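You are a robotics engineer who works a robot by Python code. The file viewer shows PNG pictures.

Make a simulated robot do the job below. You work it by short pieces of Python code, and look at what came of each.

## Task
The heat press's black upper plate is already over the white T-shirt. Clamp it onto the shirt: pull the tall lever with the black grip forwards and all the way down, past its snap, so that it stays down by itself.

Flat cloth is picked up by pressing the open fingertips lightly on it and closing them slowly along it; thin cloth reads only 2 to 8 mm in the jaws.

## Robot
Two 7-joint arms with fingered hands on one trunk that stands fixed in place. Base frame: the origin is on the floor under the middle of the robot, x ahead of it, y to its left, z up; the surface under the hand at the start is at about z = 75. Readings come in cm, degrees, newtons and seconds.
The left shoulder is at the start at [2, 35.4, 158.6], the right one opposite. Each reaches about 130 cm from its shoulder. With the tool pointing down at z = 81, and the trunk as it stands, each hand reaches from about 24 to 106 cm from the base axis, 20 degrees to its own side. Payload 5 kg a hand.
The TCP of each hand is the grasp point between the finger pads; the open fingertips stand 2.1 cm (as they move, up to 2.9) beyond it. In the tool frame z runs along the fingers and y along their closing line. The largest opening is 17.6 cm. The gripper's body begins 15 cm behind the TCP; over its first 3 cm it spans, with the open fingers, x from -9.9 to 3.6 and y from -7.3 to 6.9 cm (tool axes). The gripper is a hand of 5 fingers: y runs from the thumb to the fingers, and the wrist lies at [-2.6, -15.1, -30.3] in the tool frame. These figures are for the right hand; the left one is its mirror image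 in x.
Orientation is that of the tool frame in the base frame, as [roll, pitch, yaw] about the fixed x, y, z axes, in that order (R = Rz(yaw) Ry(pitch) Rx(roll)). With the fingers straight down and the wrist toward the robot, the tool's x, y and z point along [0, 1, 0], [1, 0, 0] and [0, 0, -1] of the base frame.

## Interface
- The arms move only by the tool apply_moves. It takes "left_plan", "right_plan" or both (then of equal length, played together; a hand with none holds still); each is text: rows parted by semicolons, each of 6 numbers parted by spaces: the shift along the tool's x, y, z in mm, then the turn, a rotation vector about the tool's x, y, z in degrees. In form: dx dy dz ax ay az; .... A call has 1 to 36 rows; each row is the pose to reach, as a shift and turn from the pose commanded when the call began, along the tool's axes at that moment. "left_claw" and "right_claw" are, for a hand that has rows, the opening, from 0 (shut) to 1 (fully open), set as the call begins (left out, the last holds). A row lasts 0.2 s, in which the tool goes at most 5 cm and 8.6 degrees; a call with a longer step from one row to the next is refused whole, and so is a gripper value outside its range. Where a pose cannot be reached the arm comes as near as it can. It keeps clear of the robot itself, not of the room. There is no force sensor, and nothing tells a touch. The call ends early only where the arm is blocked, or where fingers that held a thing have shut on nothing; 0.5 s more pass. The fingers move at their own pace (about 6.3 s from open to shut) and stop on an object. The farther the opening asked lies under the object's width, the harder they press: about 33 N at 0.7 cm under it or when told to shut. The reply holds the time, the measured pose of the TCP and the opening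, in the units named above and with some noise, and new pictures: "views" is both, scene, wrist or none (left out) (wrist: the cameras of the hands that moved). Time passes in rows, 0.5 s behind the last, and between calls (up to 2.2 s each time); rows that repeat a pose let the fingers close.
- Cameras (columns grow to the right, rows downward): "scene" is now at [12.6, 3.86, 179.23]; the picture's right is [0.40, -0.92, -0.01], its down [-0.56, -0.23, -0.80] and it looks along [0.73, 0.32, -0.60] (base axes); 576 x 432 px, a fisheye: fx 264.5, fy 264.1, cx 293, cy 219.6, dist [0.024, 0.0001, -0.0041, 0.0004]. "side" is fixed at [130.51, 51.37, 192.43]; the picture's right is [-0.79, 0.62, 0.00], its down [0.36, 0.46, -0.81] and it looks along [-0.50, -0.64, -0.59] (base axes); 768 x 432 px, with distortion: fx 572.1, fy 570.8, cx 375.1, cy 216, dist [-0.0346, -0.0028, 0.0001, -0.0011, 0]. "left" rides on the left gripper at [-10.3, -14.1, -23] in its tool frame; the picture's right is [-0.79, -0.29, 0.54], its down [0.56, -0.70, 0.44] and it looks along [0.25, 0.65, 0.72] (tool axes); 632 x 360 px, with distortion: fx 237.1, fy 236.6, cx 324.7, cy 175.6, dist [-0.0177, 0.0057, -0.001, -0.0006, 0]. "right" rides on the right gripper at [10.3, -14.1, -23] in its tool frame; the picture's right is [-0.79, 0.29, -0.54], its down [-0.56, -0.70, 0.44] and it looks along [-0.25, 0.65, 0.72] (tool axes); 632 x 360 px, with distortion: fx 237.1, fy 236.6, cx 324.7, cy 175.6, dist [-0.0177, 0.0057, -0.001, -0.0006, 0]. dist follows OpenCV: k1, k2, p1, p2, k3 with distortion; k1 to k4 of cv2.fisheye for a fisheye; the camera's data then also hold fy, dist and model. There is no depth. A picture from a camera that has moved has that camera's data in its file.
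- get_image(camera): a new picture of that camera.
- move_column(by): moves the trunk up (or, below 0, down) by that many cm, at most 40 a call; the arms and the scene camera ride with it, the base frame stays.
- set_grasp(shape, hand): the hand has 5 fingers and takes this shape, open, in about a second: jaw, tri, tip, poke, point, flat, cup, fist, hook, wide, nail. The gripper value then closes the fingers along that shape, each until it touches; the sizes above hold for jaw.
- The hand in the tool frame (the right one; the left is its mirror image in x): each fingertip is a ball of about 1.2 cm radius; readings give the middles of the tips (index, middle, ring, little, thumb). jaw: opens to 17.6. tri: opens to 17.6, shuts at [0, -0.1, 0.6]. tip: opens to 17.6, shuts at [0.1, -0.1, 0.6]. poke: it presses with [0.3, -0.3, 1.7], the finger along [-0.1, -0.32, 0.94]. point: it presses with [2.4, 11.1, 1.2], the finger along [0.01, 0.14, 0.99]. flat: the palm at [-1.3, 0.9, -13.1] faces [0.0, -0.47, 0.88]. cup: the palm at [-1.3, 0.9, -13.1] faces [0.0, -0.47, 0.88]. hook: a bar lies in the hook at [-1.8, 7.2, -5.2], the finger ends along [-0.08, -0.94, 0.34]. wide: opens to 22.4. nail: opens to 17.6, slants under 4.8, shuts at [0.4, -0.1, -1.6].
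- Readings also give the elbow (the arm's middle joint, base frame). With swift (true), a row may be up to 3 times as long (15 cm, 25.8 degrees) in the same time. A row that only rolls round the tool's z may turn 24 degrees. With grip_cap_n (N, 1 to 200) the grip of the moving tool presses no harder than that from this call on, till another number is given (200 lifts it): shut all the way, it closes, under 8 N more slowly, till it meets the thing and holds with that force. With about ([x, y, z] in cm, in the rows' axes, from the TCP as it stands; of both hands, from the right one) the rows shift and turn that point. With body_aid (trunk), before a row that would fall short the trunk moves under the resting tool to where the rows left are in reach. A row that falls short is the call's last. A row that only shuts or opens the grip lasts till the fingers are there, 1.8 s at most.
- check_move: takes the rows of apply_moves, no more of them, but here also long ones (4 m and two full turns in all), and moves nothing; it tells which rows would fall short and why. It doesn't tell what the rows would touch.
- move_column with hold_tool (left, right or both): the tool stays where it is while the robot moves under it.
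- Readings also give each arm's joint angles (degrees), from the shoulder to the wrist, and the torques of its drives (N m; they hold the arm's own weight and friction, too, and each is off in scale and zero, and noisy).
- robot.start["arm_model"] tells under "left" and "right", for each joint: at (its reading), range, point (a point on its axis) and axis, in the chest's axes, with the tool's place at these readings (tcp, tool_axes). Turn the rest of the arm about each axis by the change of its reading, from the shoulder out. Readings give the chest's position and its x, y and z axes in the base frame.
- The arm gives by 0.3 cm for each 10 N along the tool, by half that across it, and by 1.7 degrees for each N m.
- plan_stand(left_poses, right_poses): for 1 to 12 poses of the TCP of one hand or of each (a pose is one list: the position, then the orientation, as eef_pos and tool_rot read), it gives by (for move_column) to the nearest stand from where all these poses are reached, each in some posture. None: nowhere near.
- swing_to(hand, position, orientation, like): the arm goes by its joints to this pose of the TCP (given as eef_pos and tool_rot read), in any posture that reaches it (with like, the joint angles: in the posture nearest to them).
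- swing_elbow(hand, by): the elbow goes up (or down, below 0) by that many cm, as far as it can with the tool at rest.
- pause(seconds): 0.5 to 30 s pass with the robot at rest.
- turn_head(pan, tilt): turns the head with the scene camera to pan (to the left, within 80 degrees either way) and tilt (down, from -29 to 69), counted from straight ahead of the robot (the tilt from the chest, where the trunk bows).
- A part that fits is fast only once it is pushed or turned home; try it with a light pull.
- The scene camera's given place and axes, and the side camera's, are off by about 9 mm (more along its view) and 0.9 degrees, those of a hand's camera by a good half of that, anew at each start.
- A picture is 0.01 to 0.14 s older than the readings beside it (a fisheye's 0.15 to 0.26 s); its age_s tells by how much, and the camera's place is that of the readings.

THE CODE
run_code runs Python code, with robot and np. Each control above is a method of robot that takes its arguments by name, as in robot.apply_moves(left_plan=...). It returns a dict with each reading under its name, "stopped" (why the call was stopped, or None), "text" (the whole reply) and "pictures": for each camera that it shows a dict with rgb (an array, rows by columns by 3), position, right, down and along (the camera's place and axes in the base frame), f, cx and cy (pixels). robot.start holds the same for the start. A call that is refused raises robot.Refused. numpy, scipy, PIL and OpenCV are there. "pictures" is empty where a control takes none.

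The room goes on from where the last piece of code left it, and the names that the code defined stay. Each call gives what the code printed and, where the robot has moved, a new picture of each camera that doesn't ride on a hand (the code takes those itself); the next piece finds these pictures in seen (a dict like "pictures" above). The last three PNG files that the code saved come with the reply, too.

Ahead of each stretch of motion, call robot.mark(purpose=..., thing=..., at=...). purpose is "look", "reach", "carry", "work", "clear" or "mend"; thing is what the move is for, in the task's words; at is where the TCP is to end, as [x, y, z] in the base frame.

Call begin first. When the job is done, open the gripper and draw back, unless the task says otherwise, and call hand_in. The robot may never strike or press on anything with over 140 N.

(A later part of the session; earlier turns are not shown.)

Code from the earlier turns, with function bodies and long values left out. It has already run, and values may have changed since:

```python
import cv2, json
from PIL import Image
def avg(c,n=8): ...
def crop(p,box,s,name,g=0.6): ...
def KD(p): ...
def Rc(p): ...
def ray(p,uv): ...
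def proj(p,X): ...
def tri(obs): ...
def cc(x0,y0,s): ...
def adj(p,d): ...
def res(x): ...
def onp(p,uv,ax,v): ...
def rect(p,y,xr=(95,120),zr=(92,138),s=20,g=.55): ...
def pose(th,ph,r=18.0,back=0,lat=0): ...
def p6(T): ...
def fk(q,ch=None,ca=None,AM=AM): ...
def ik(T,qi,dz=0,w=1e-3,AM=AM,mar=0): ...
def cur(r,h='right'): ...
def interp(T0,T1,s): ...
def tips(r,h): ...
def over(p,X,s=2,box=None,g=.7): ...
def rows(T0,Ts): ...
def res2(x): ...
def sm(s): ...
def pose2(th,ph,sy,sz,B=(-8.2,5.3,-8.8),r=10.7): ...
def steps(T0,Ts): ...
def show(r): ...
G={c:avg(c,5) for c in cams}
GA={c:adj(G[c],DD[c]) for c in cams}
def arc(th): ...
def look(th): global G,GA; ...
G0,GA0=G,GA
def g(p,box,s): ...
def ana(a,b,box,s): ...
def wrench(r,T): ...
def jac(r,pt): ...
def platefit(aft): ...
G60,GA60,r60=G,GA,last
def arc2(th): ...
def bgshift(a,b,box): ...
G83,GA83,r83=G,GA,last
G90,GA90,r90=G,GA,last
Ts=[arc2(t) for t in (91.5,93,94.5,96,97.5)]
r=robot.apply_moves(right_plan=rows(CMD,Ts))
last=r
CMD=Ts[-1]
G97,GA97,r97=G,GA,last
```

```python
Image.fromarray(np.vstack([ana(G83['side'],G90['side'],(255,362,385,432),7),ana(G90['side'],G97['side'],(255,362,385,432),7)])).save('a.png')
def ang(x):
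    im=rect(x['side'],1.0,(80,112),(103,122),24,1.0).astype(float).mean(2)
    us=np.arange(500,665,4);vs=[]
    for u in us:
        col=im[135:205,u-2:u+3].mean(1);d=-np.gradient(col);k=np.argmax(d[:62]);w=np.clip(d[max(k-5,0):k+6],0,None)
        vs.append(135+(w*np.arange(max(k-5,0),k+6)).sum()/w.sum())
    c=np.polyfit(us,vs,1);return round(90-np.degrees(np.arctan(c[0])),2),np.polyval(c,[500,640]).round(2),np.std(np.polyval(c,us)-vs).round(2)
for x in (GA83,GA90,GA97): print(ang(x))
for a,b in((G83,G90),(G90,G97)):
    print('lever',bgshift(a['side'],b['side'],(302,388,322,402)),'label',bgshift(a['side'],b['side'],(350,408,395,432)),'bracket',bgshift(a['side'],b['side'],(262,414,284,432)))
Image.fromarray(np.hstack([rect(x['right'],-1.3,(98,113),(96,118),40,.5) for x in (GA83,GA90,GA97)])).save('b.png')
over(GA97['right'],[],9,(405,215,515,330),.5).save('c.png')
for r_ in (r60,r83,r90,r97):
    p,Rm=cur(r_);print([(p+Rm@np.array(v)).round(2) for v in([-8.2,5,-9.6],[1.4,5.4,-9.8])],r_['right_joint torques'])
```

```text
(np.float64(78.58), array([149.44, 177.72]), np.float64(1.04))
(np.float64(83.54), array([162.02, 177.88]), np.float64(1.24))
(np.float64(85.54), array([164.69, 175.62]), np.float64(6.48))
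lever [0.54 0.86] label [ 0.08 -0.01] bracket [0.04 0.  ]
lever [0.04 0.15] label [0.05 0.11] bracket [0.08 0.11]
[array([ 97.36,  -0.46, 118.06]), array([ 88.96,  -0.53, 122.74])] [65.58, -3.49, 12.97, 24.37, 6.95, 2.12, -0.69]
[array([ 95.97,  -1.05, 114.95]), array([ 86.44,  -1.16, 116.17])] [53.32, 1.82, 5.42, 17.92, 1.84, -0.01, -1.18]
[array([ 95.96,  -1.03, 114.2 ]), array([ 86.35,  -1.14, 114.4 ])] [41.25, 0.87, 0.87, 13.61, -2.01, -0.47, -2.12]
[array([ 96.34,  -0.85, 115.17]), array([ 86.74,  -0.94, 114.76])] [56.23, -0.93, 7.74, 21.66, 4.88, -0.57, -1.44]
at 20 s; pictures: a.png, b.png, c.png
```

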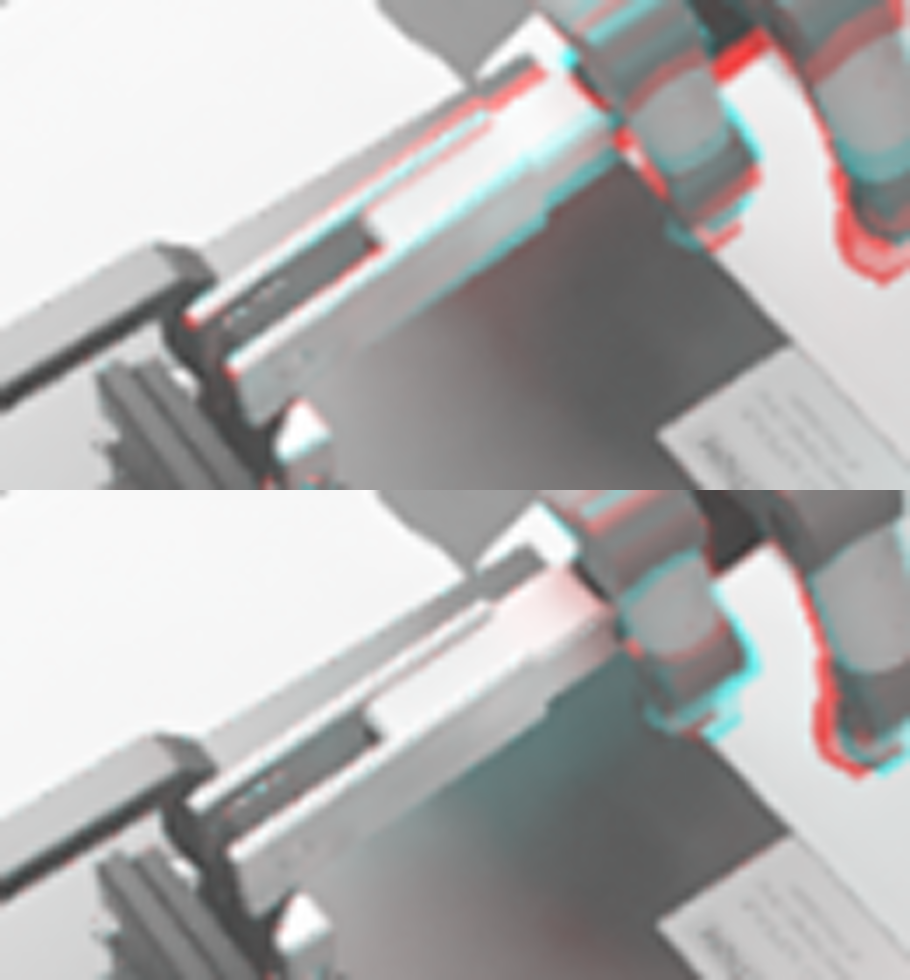

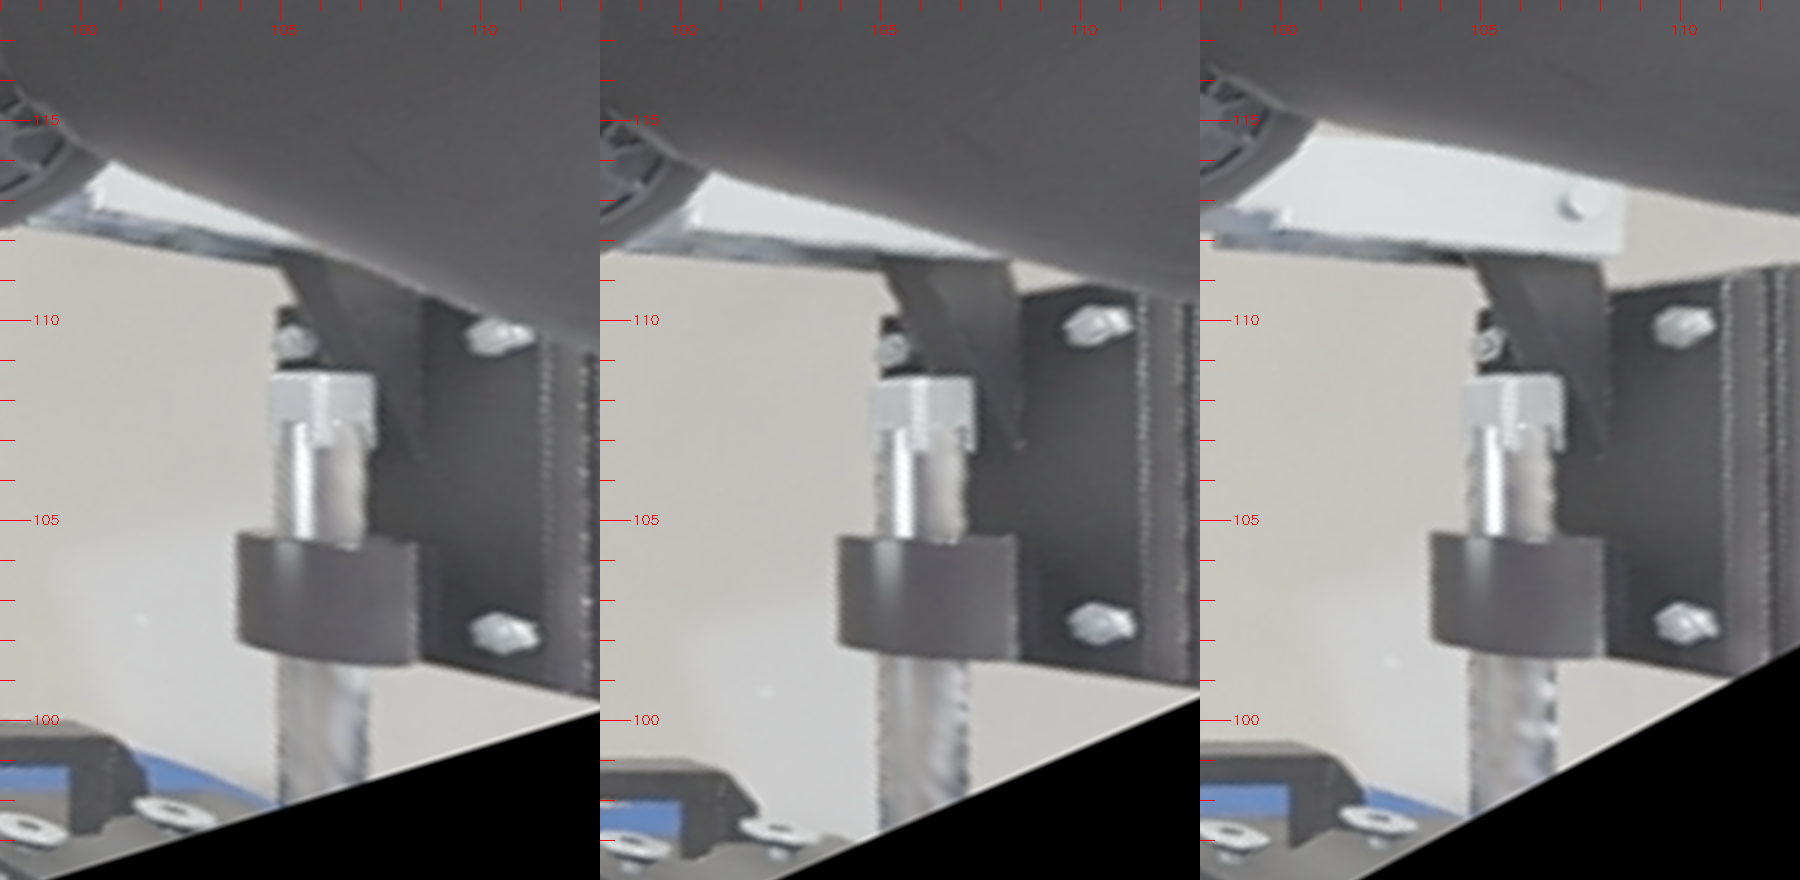

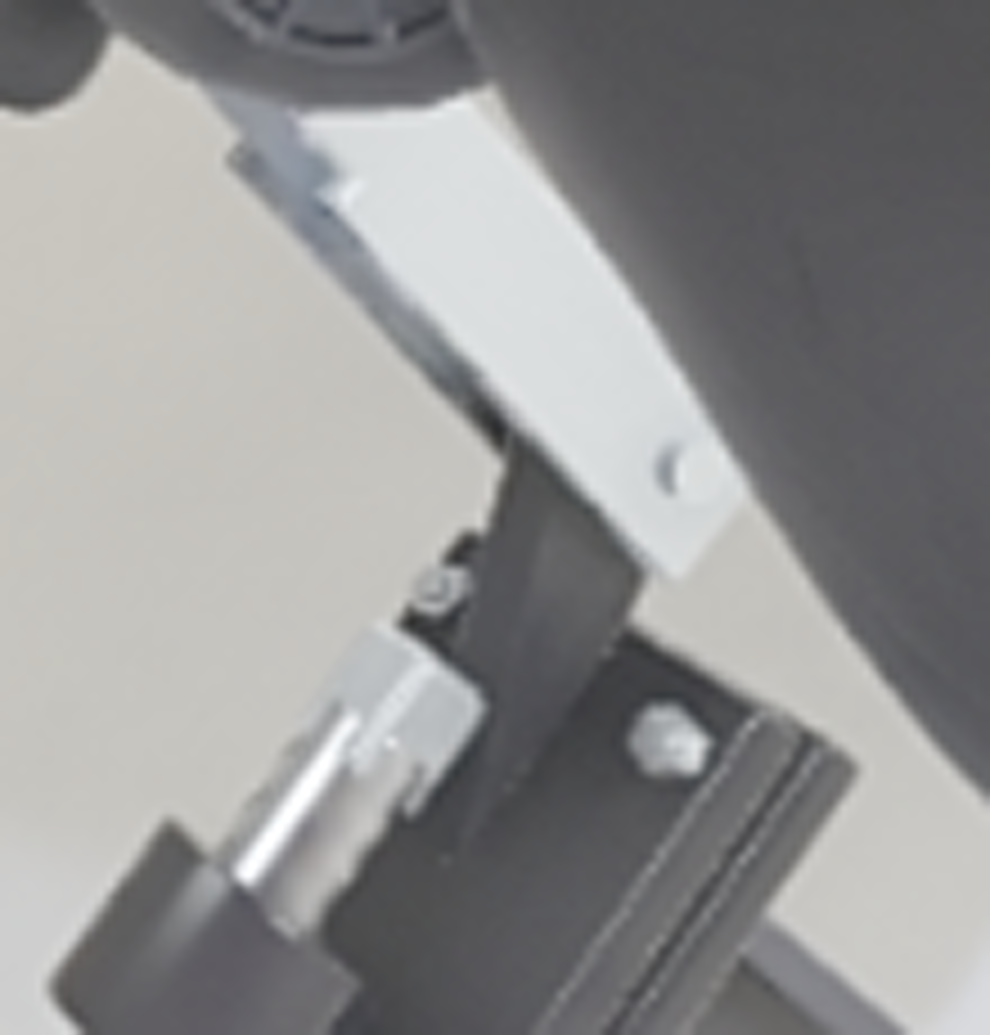

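```python
CMD=cur(last)
Ts=[(CMD[0]+np.array(d),CMD[1]) for d in [(0,0,.4),(0,.1,1.0),(0,.45,1.7),(0,.9,2.5)]]
robot.mark(purpose='clear',thing='the tall lever with the black grip',at=[float(v) for v in Ts[-1][0].round(1)])
r=robot.apply_moves(right_plan=rows(CMD,Ts));show(r);last=r;CMD=Ts[-1];print(wrench(r,CMD));print(tips(r,'right'))
look(85)
print('lever',bgshift(G97['side'],G['side'],(302,388,322,402)))
Image.fromarray(ana(G97['side'],G['side'],(255,332,405,432),7)).save('c.png')
```

```text
stopped None
time 22.4
right_eef_pos [89.16, 4.1, 106.35]
right_tool_rot [127.3, 6.2, -179.2]
right_opening 3.95
right_fingertips [[1.44, 5.72, -2.92], [-1.81, 6.58, -1.76], [-4.89, 5.42, -2.69], [-8.28, 3.7, -5.33], [8.58, 8.41, -7.3]]
right_joint angles [55.7, 3.3, -16.8, 53.3, 102.9, -79.6, -81.8]
right_joint torques [69.12, -5.38, 13.58, 28.4, 8.74, 1.81, -0.17]
right_elbow [45.26, -37.17, 105.62]
chest position [2.69, 0.05, 132.55]
chest axes [[0.9988, 0.0, -0.0493], [0.0, 1.0, -0.0001], [0.0493, 0.0001, 0.9988]]
(array([ 0.19, -0.18, -0.73]), array([ 1.41, -1.08, -0.16]))
[[ 87.03   5.21 112.48]
 [ 90.24   6.7  112.81]
 [ 93.36   5.3  112.78]
 [ 96.75   2.21 113.38]
 [ 79.44   3.25 116.47]]
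lever [ 0.03 -0.04]
at 22 s; pictures: scene, side, a.png, b.png, c.png
```

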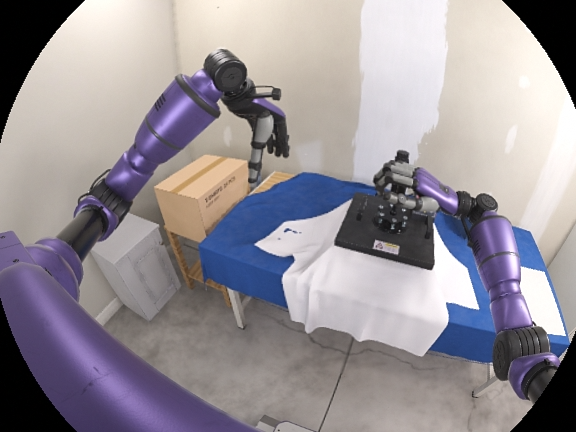

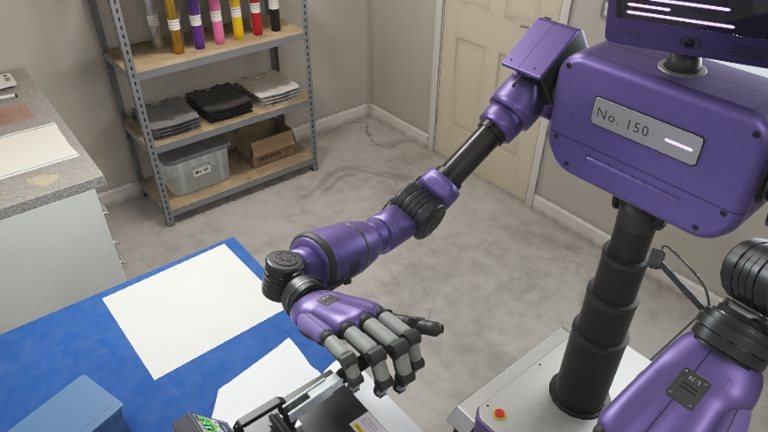

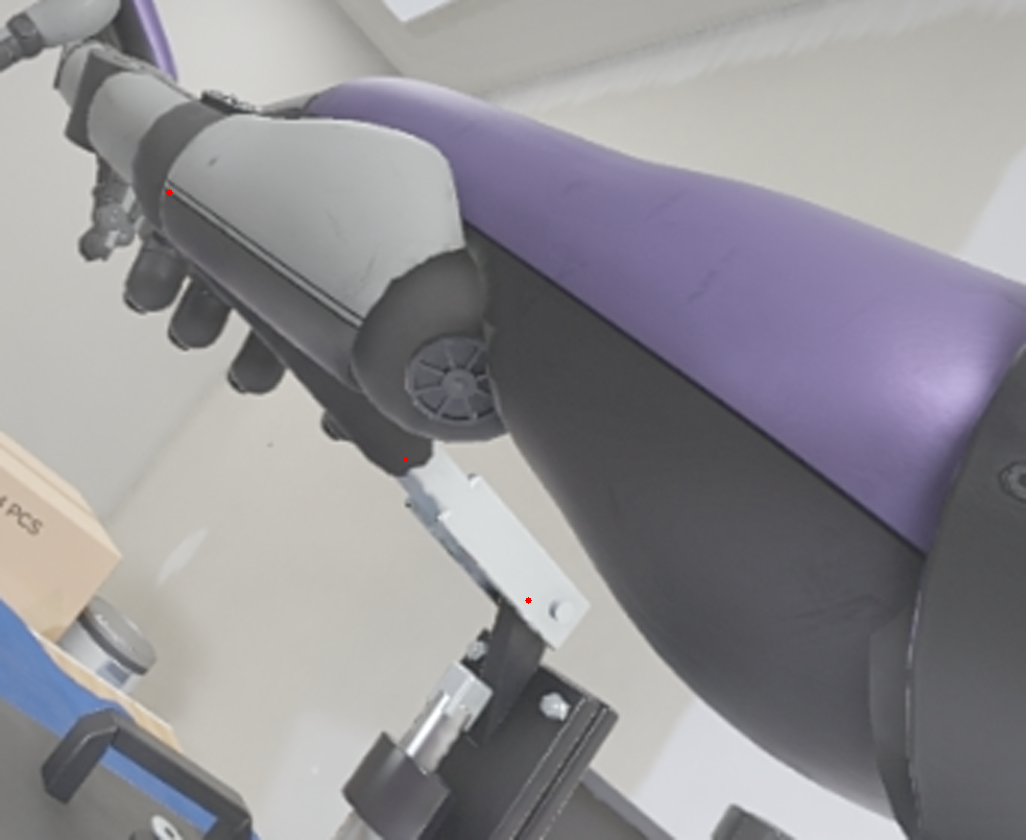

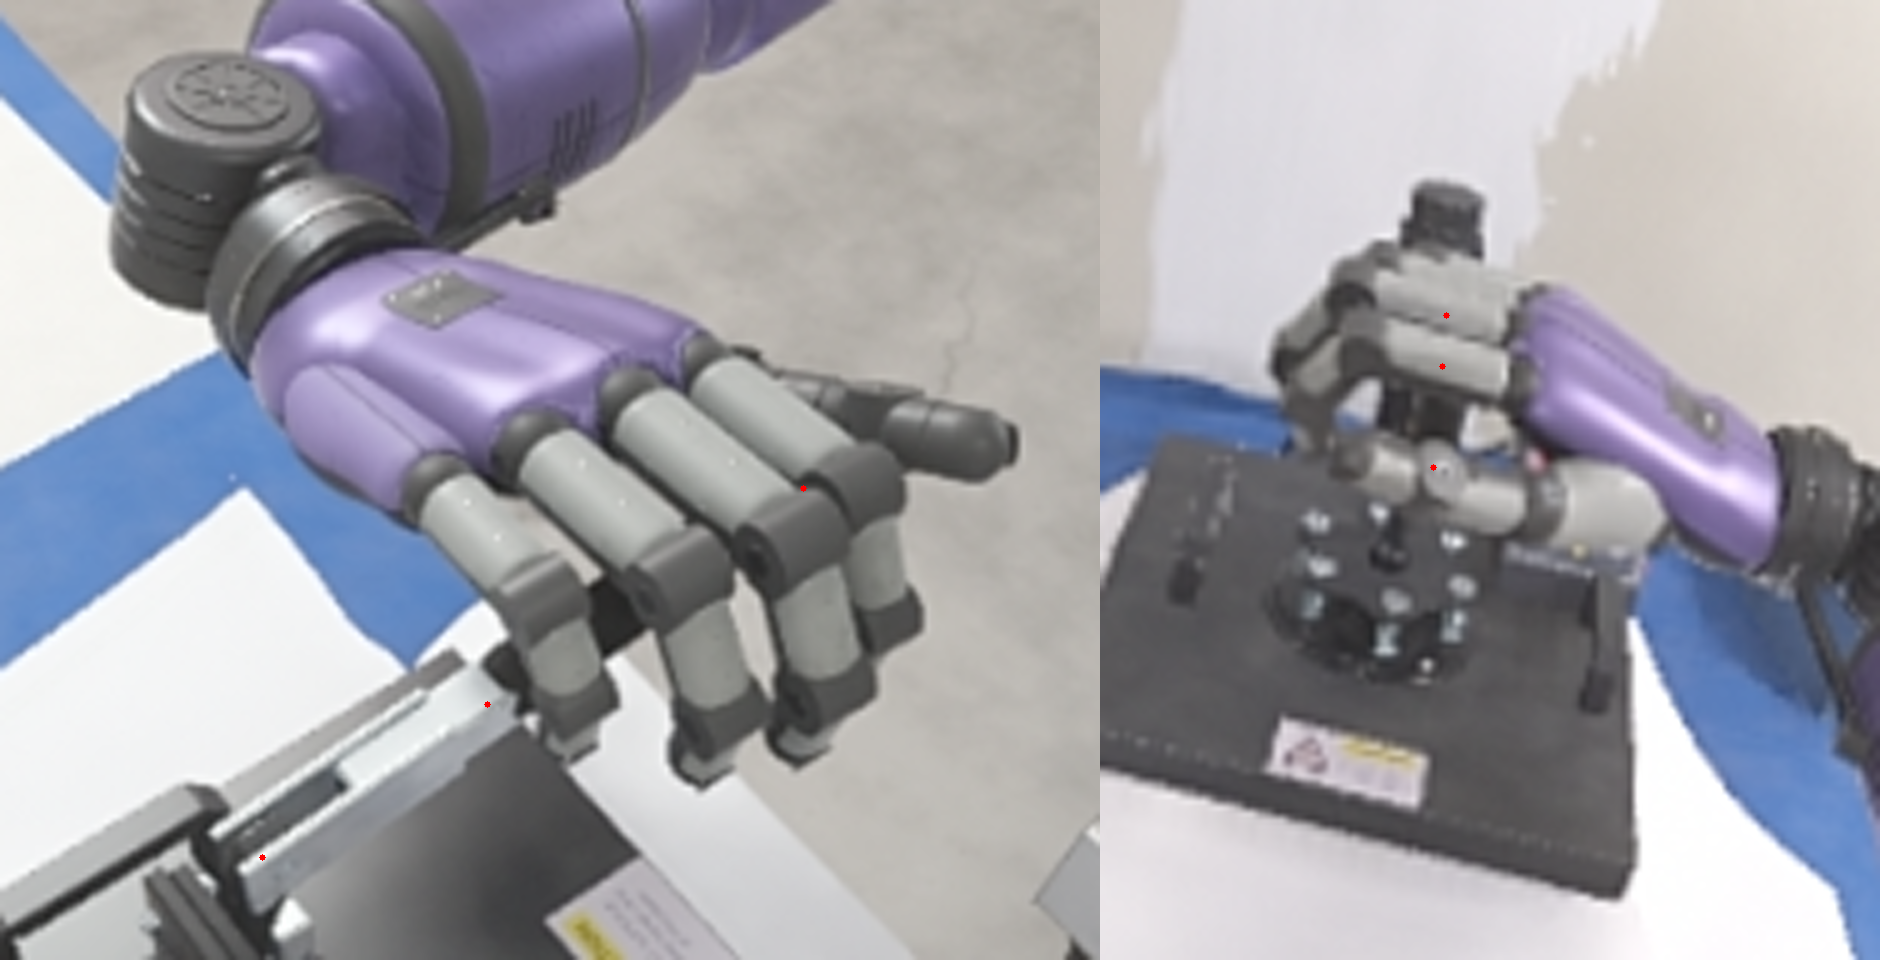

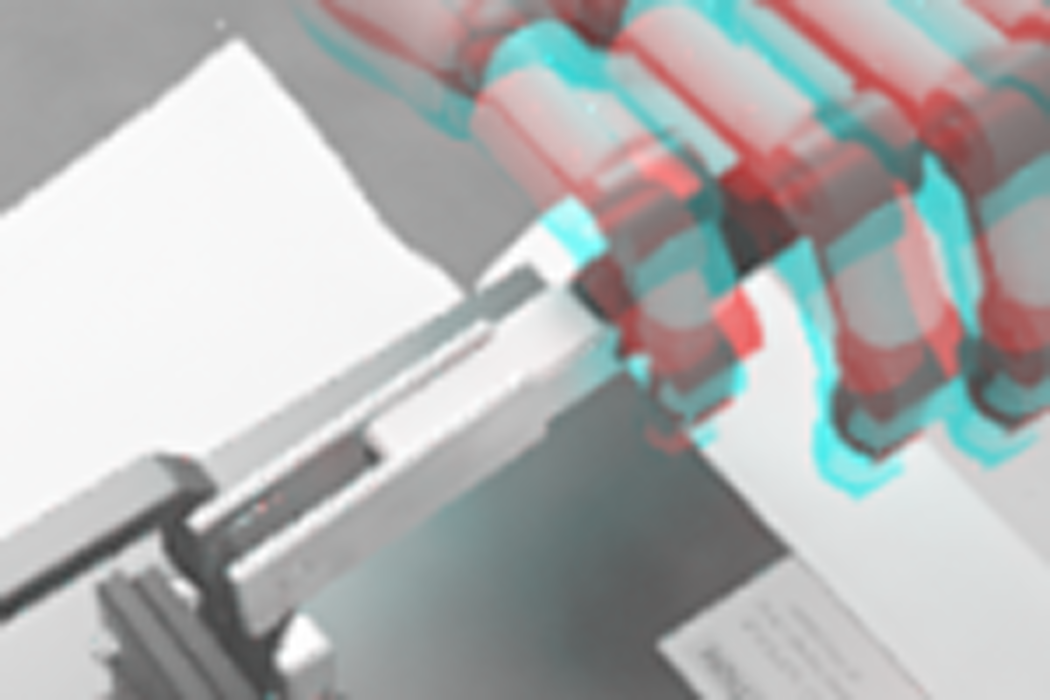

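```python
ds=[(0,.4,.9),(0,.7,2.4),(-.3,.7,4.5),(-1,.2,7),(-2.3,-1.3,9.5),(-4,-3.8,11.8),(-6,-6.8,13.8),(-8,-10,15.4),(-10,-13.2,16.7),(-12,-16.3,17.8),(-13.7,-19,18.7),(-15,-21,19.4),(-15.7,-22.3,19.8),(-16,-22.8,20)]
Ts=[(CMD[0]+np.array(d),CMD[1]) for d in ds]
c=robot.check_move(right_plan=rows(CMD,Ts));print(c['text'],steps(CMD,Ts))
if 'every row' in c['text']:
    robot.mark(purpose='clear',thing='the tall lever with the black grip',at=[float(v) for v in Ts[-1][0].round(1)])
    r=robot.apply_moves(right_plan=rows(CMD,Ts),right_claw=1.0);show(r);last=r;CMD=Ts[-1]
    look(85)
    print('lever',bgshift(G97['side'],G['side'],(302,388,322,402)))
```

```text
every row is in reach
right fingertips at the last pose, as now bent (base frame): [[70.5, -17.7, 131.7], [73.7, -16.3, 132.0], [76.8, -17.6, 132.0], [80.1, -20.7, 132.6], [62.9, -19.7, 135.7]] (np.float64(4.123105625617661), np.float64(0.0))
stopped None
time 25.8
right_eef_pos [72.42, -18.85, 125.83]
right_tool_rot [127.2, 6.2, -179.2]
right_opening 3.95
right_fingertips [[1.44, 5.72, -2.92], [-1.81, 6.58, -1.76], [-4.89, 5.42, -2.69], [-8.28, 3.7, -5.33], [8.58, 8.41, -7.3]]
right_joint angles [47.9, 26.8, -8.9, 92.0, 117.2, -81.9, -53.5]
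right_joint torques [56.55, 12.67, 18.51, 15.66, 6.55, 5.02, -0.07]
right_elbow [37.27, -57.58, 104.06]
chest position [2.77, 0.05, 132.63]
chest axes [[0.9988, 0.0, -0.0489], [0.0, 1.0, 0.0], [0.0489, 0.0, 0.9988]]
lever [ 0.03 -0.06]
at 26 s; pictures: scene, side, a.png, b.png, c.png
```

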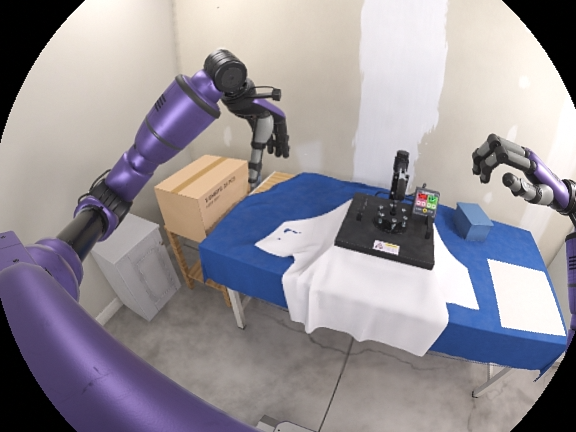

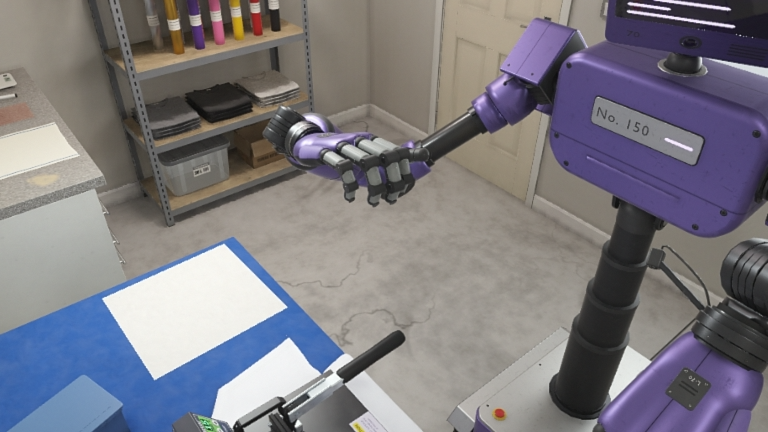

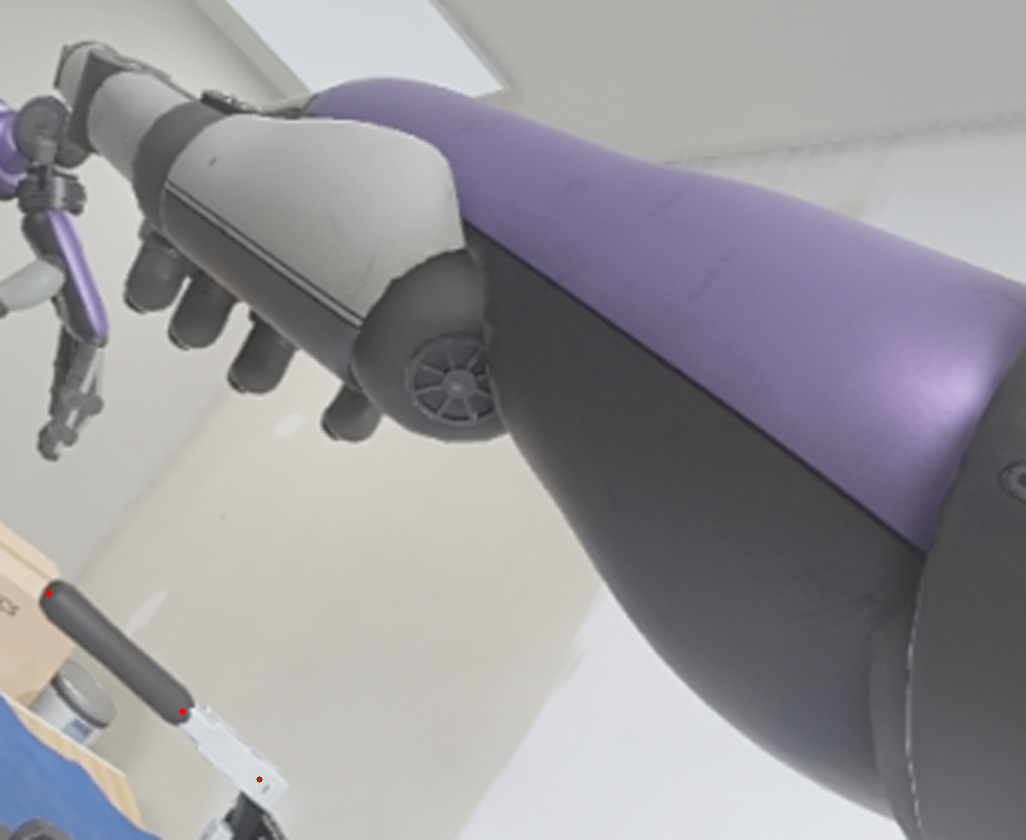

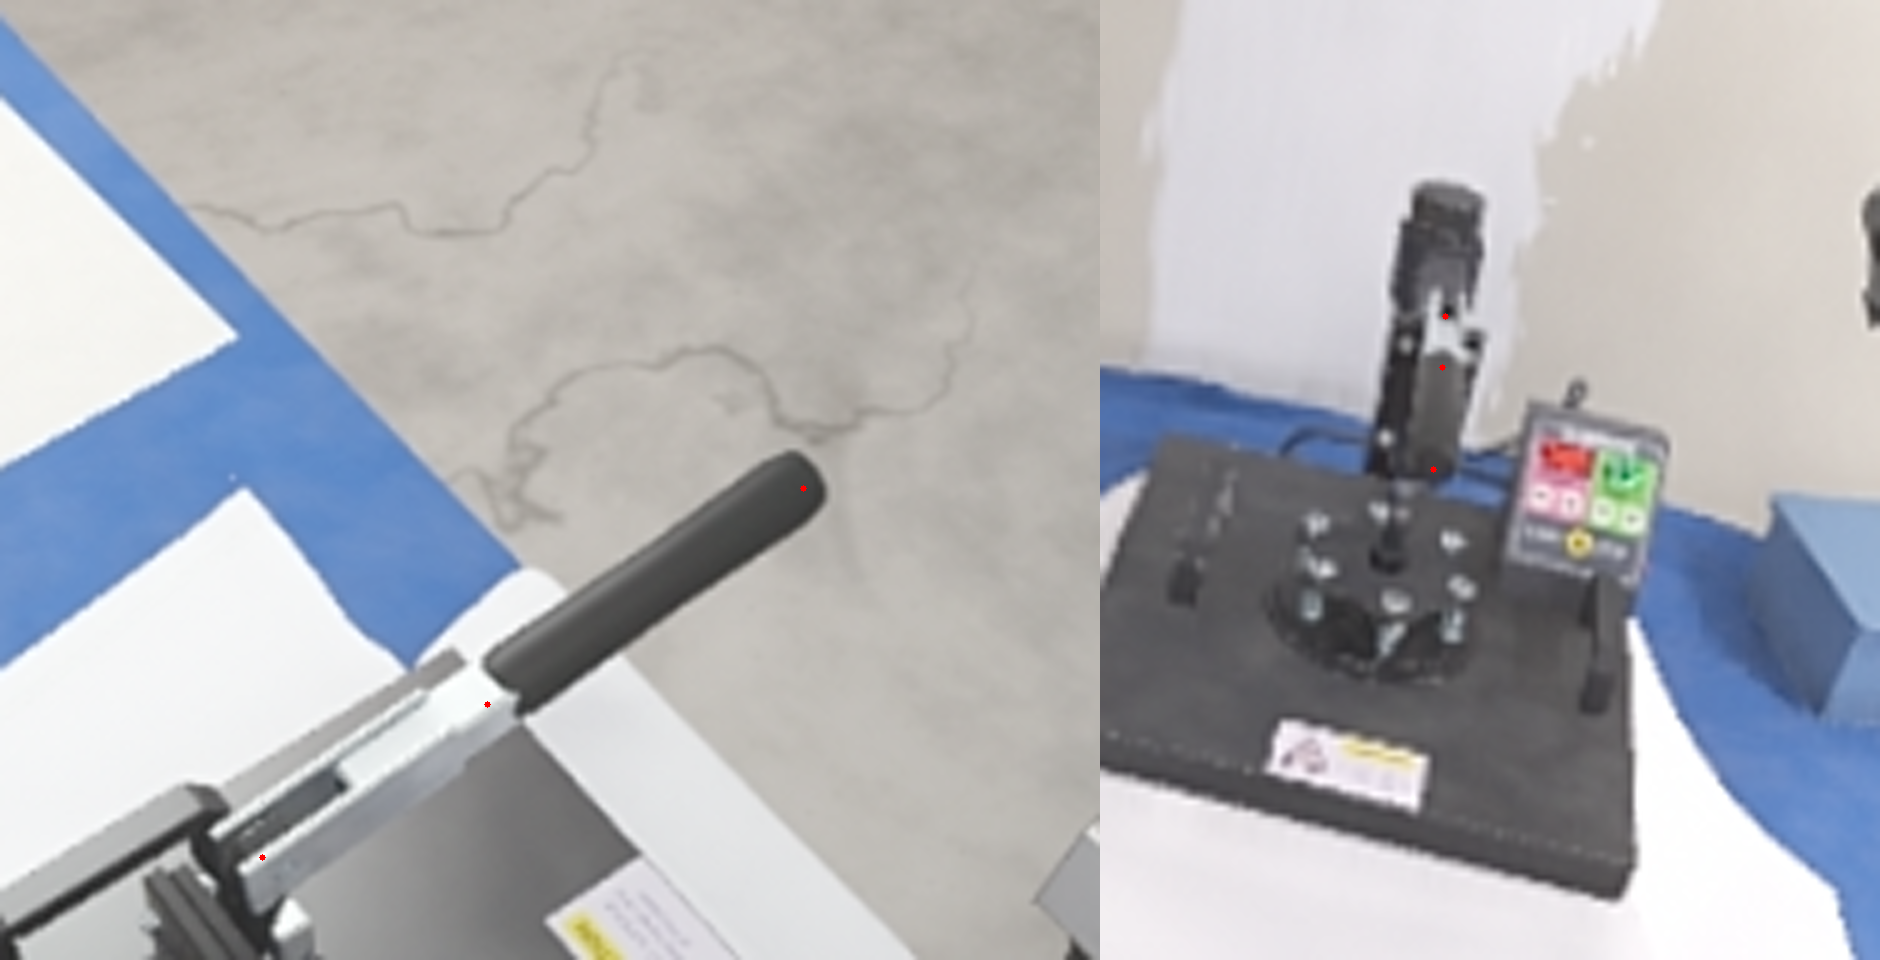

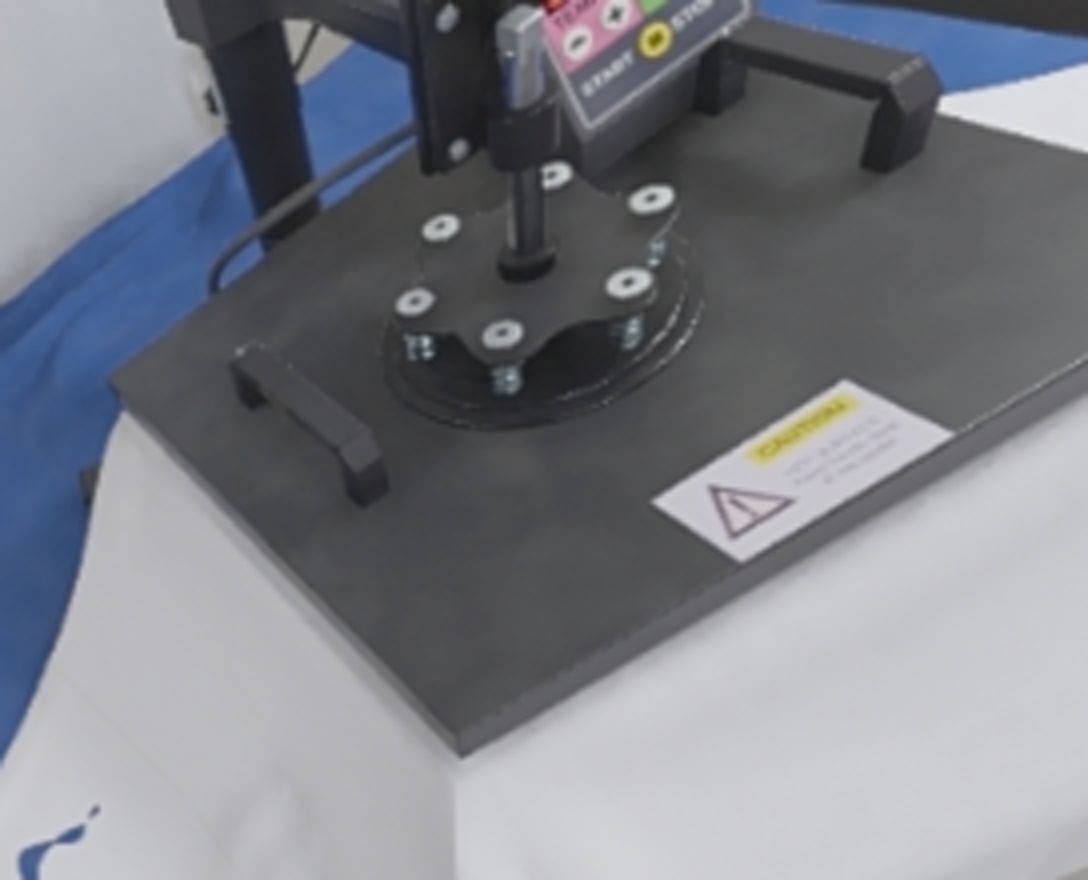

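Request:
hand_in()

```text
Handed in.
```

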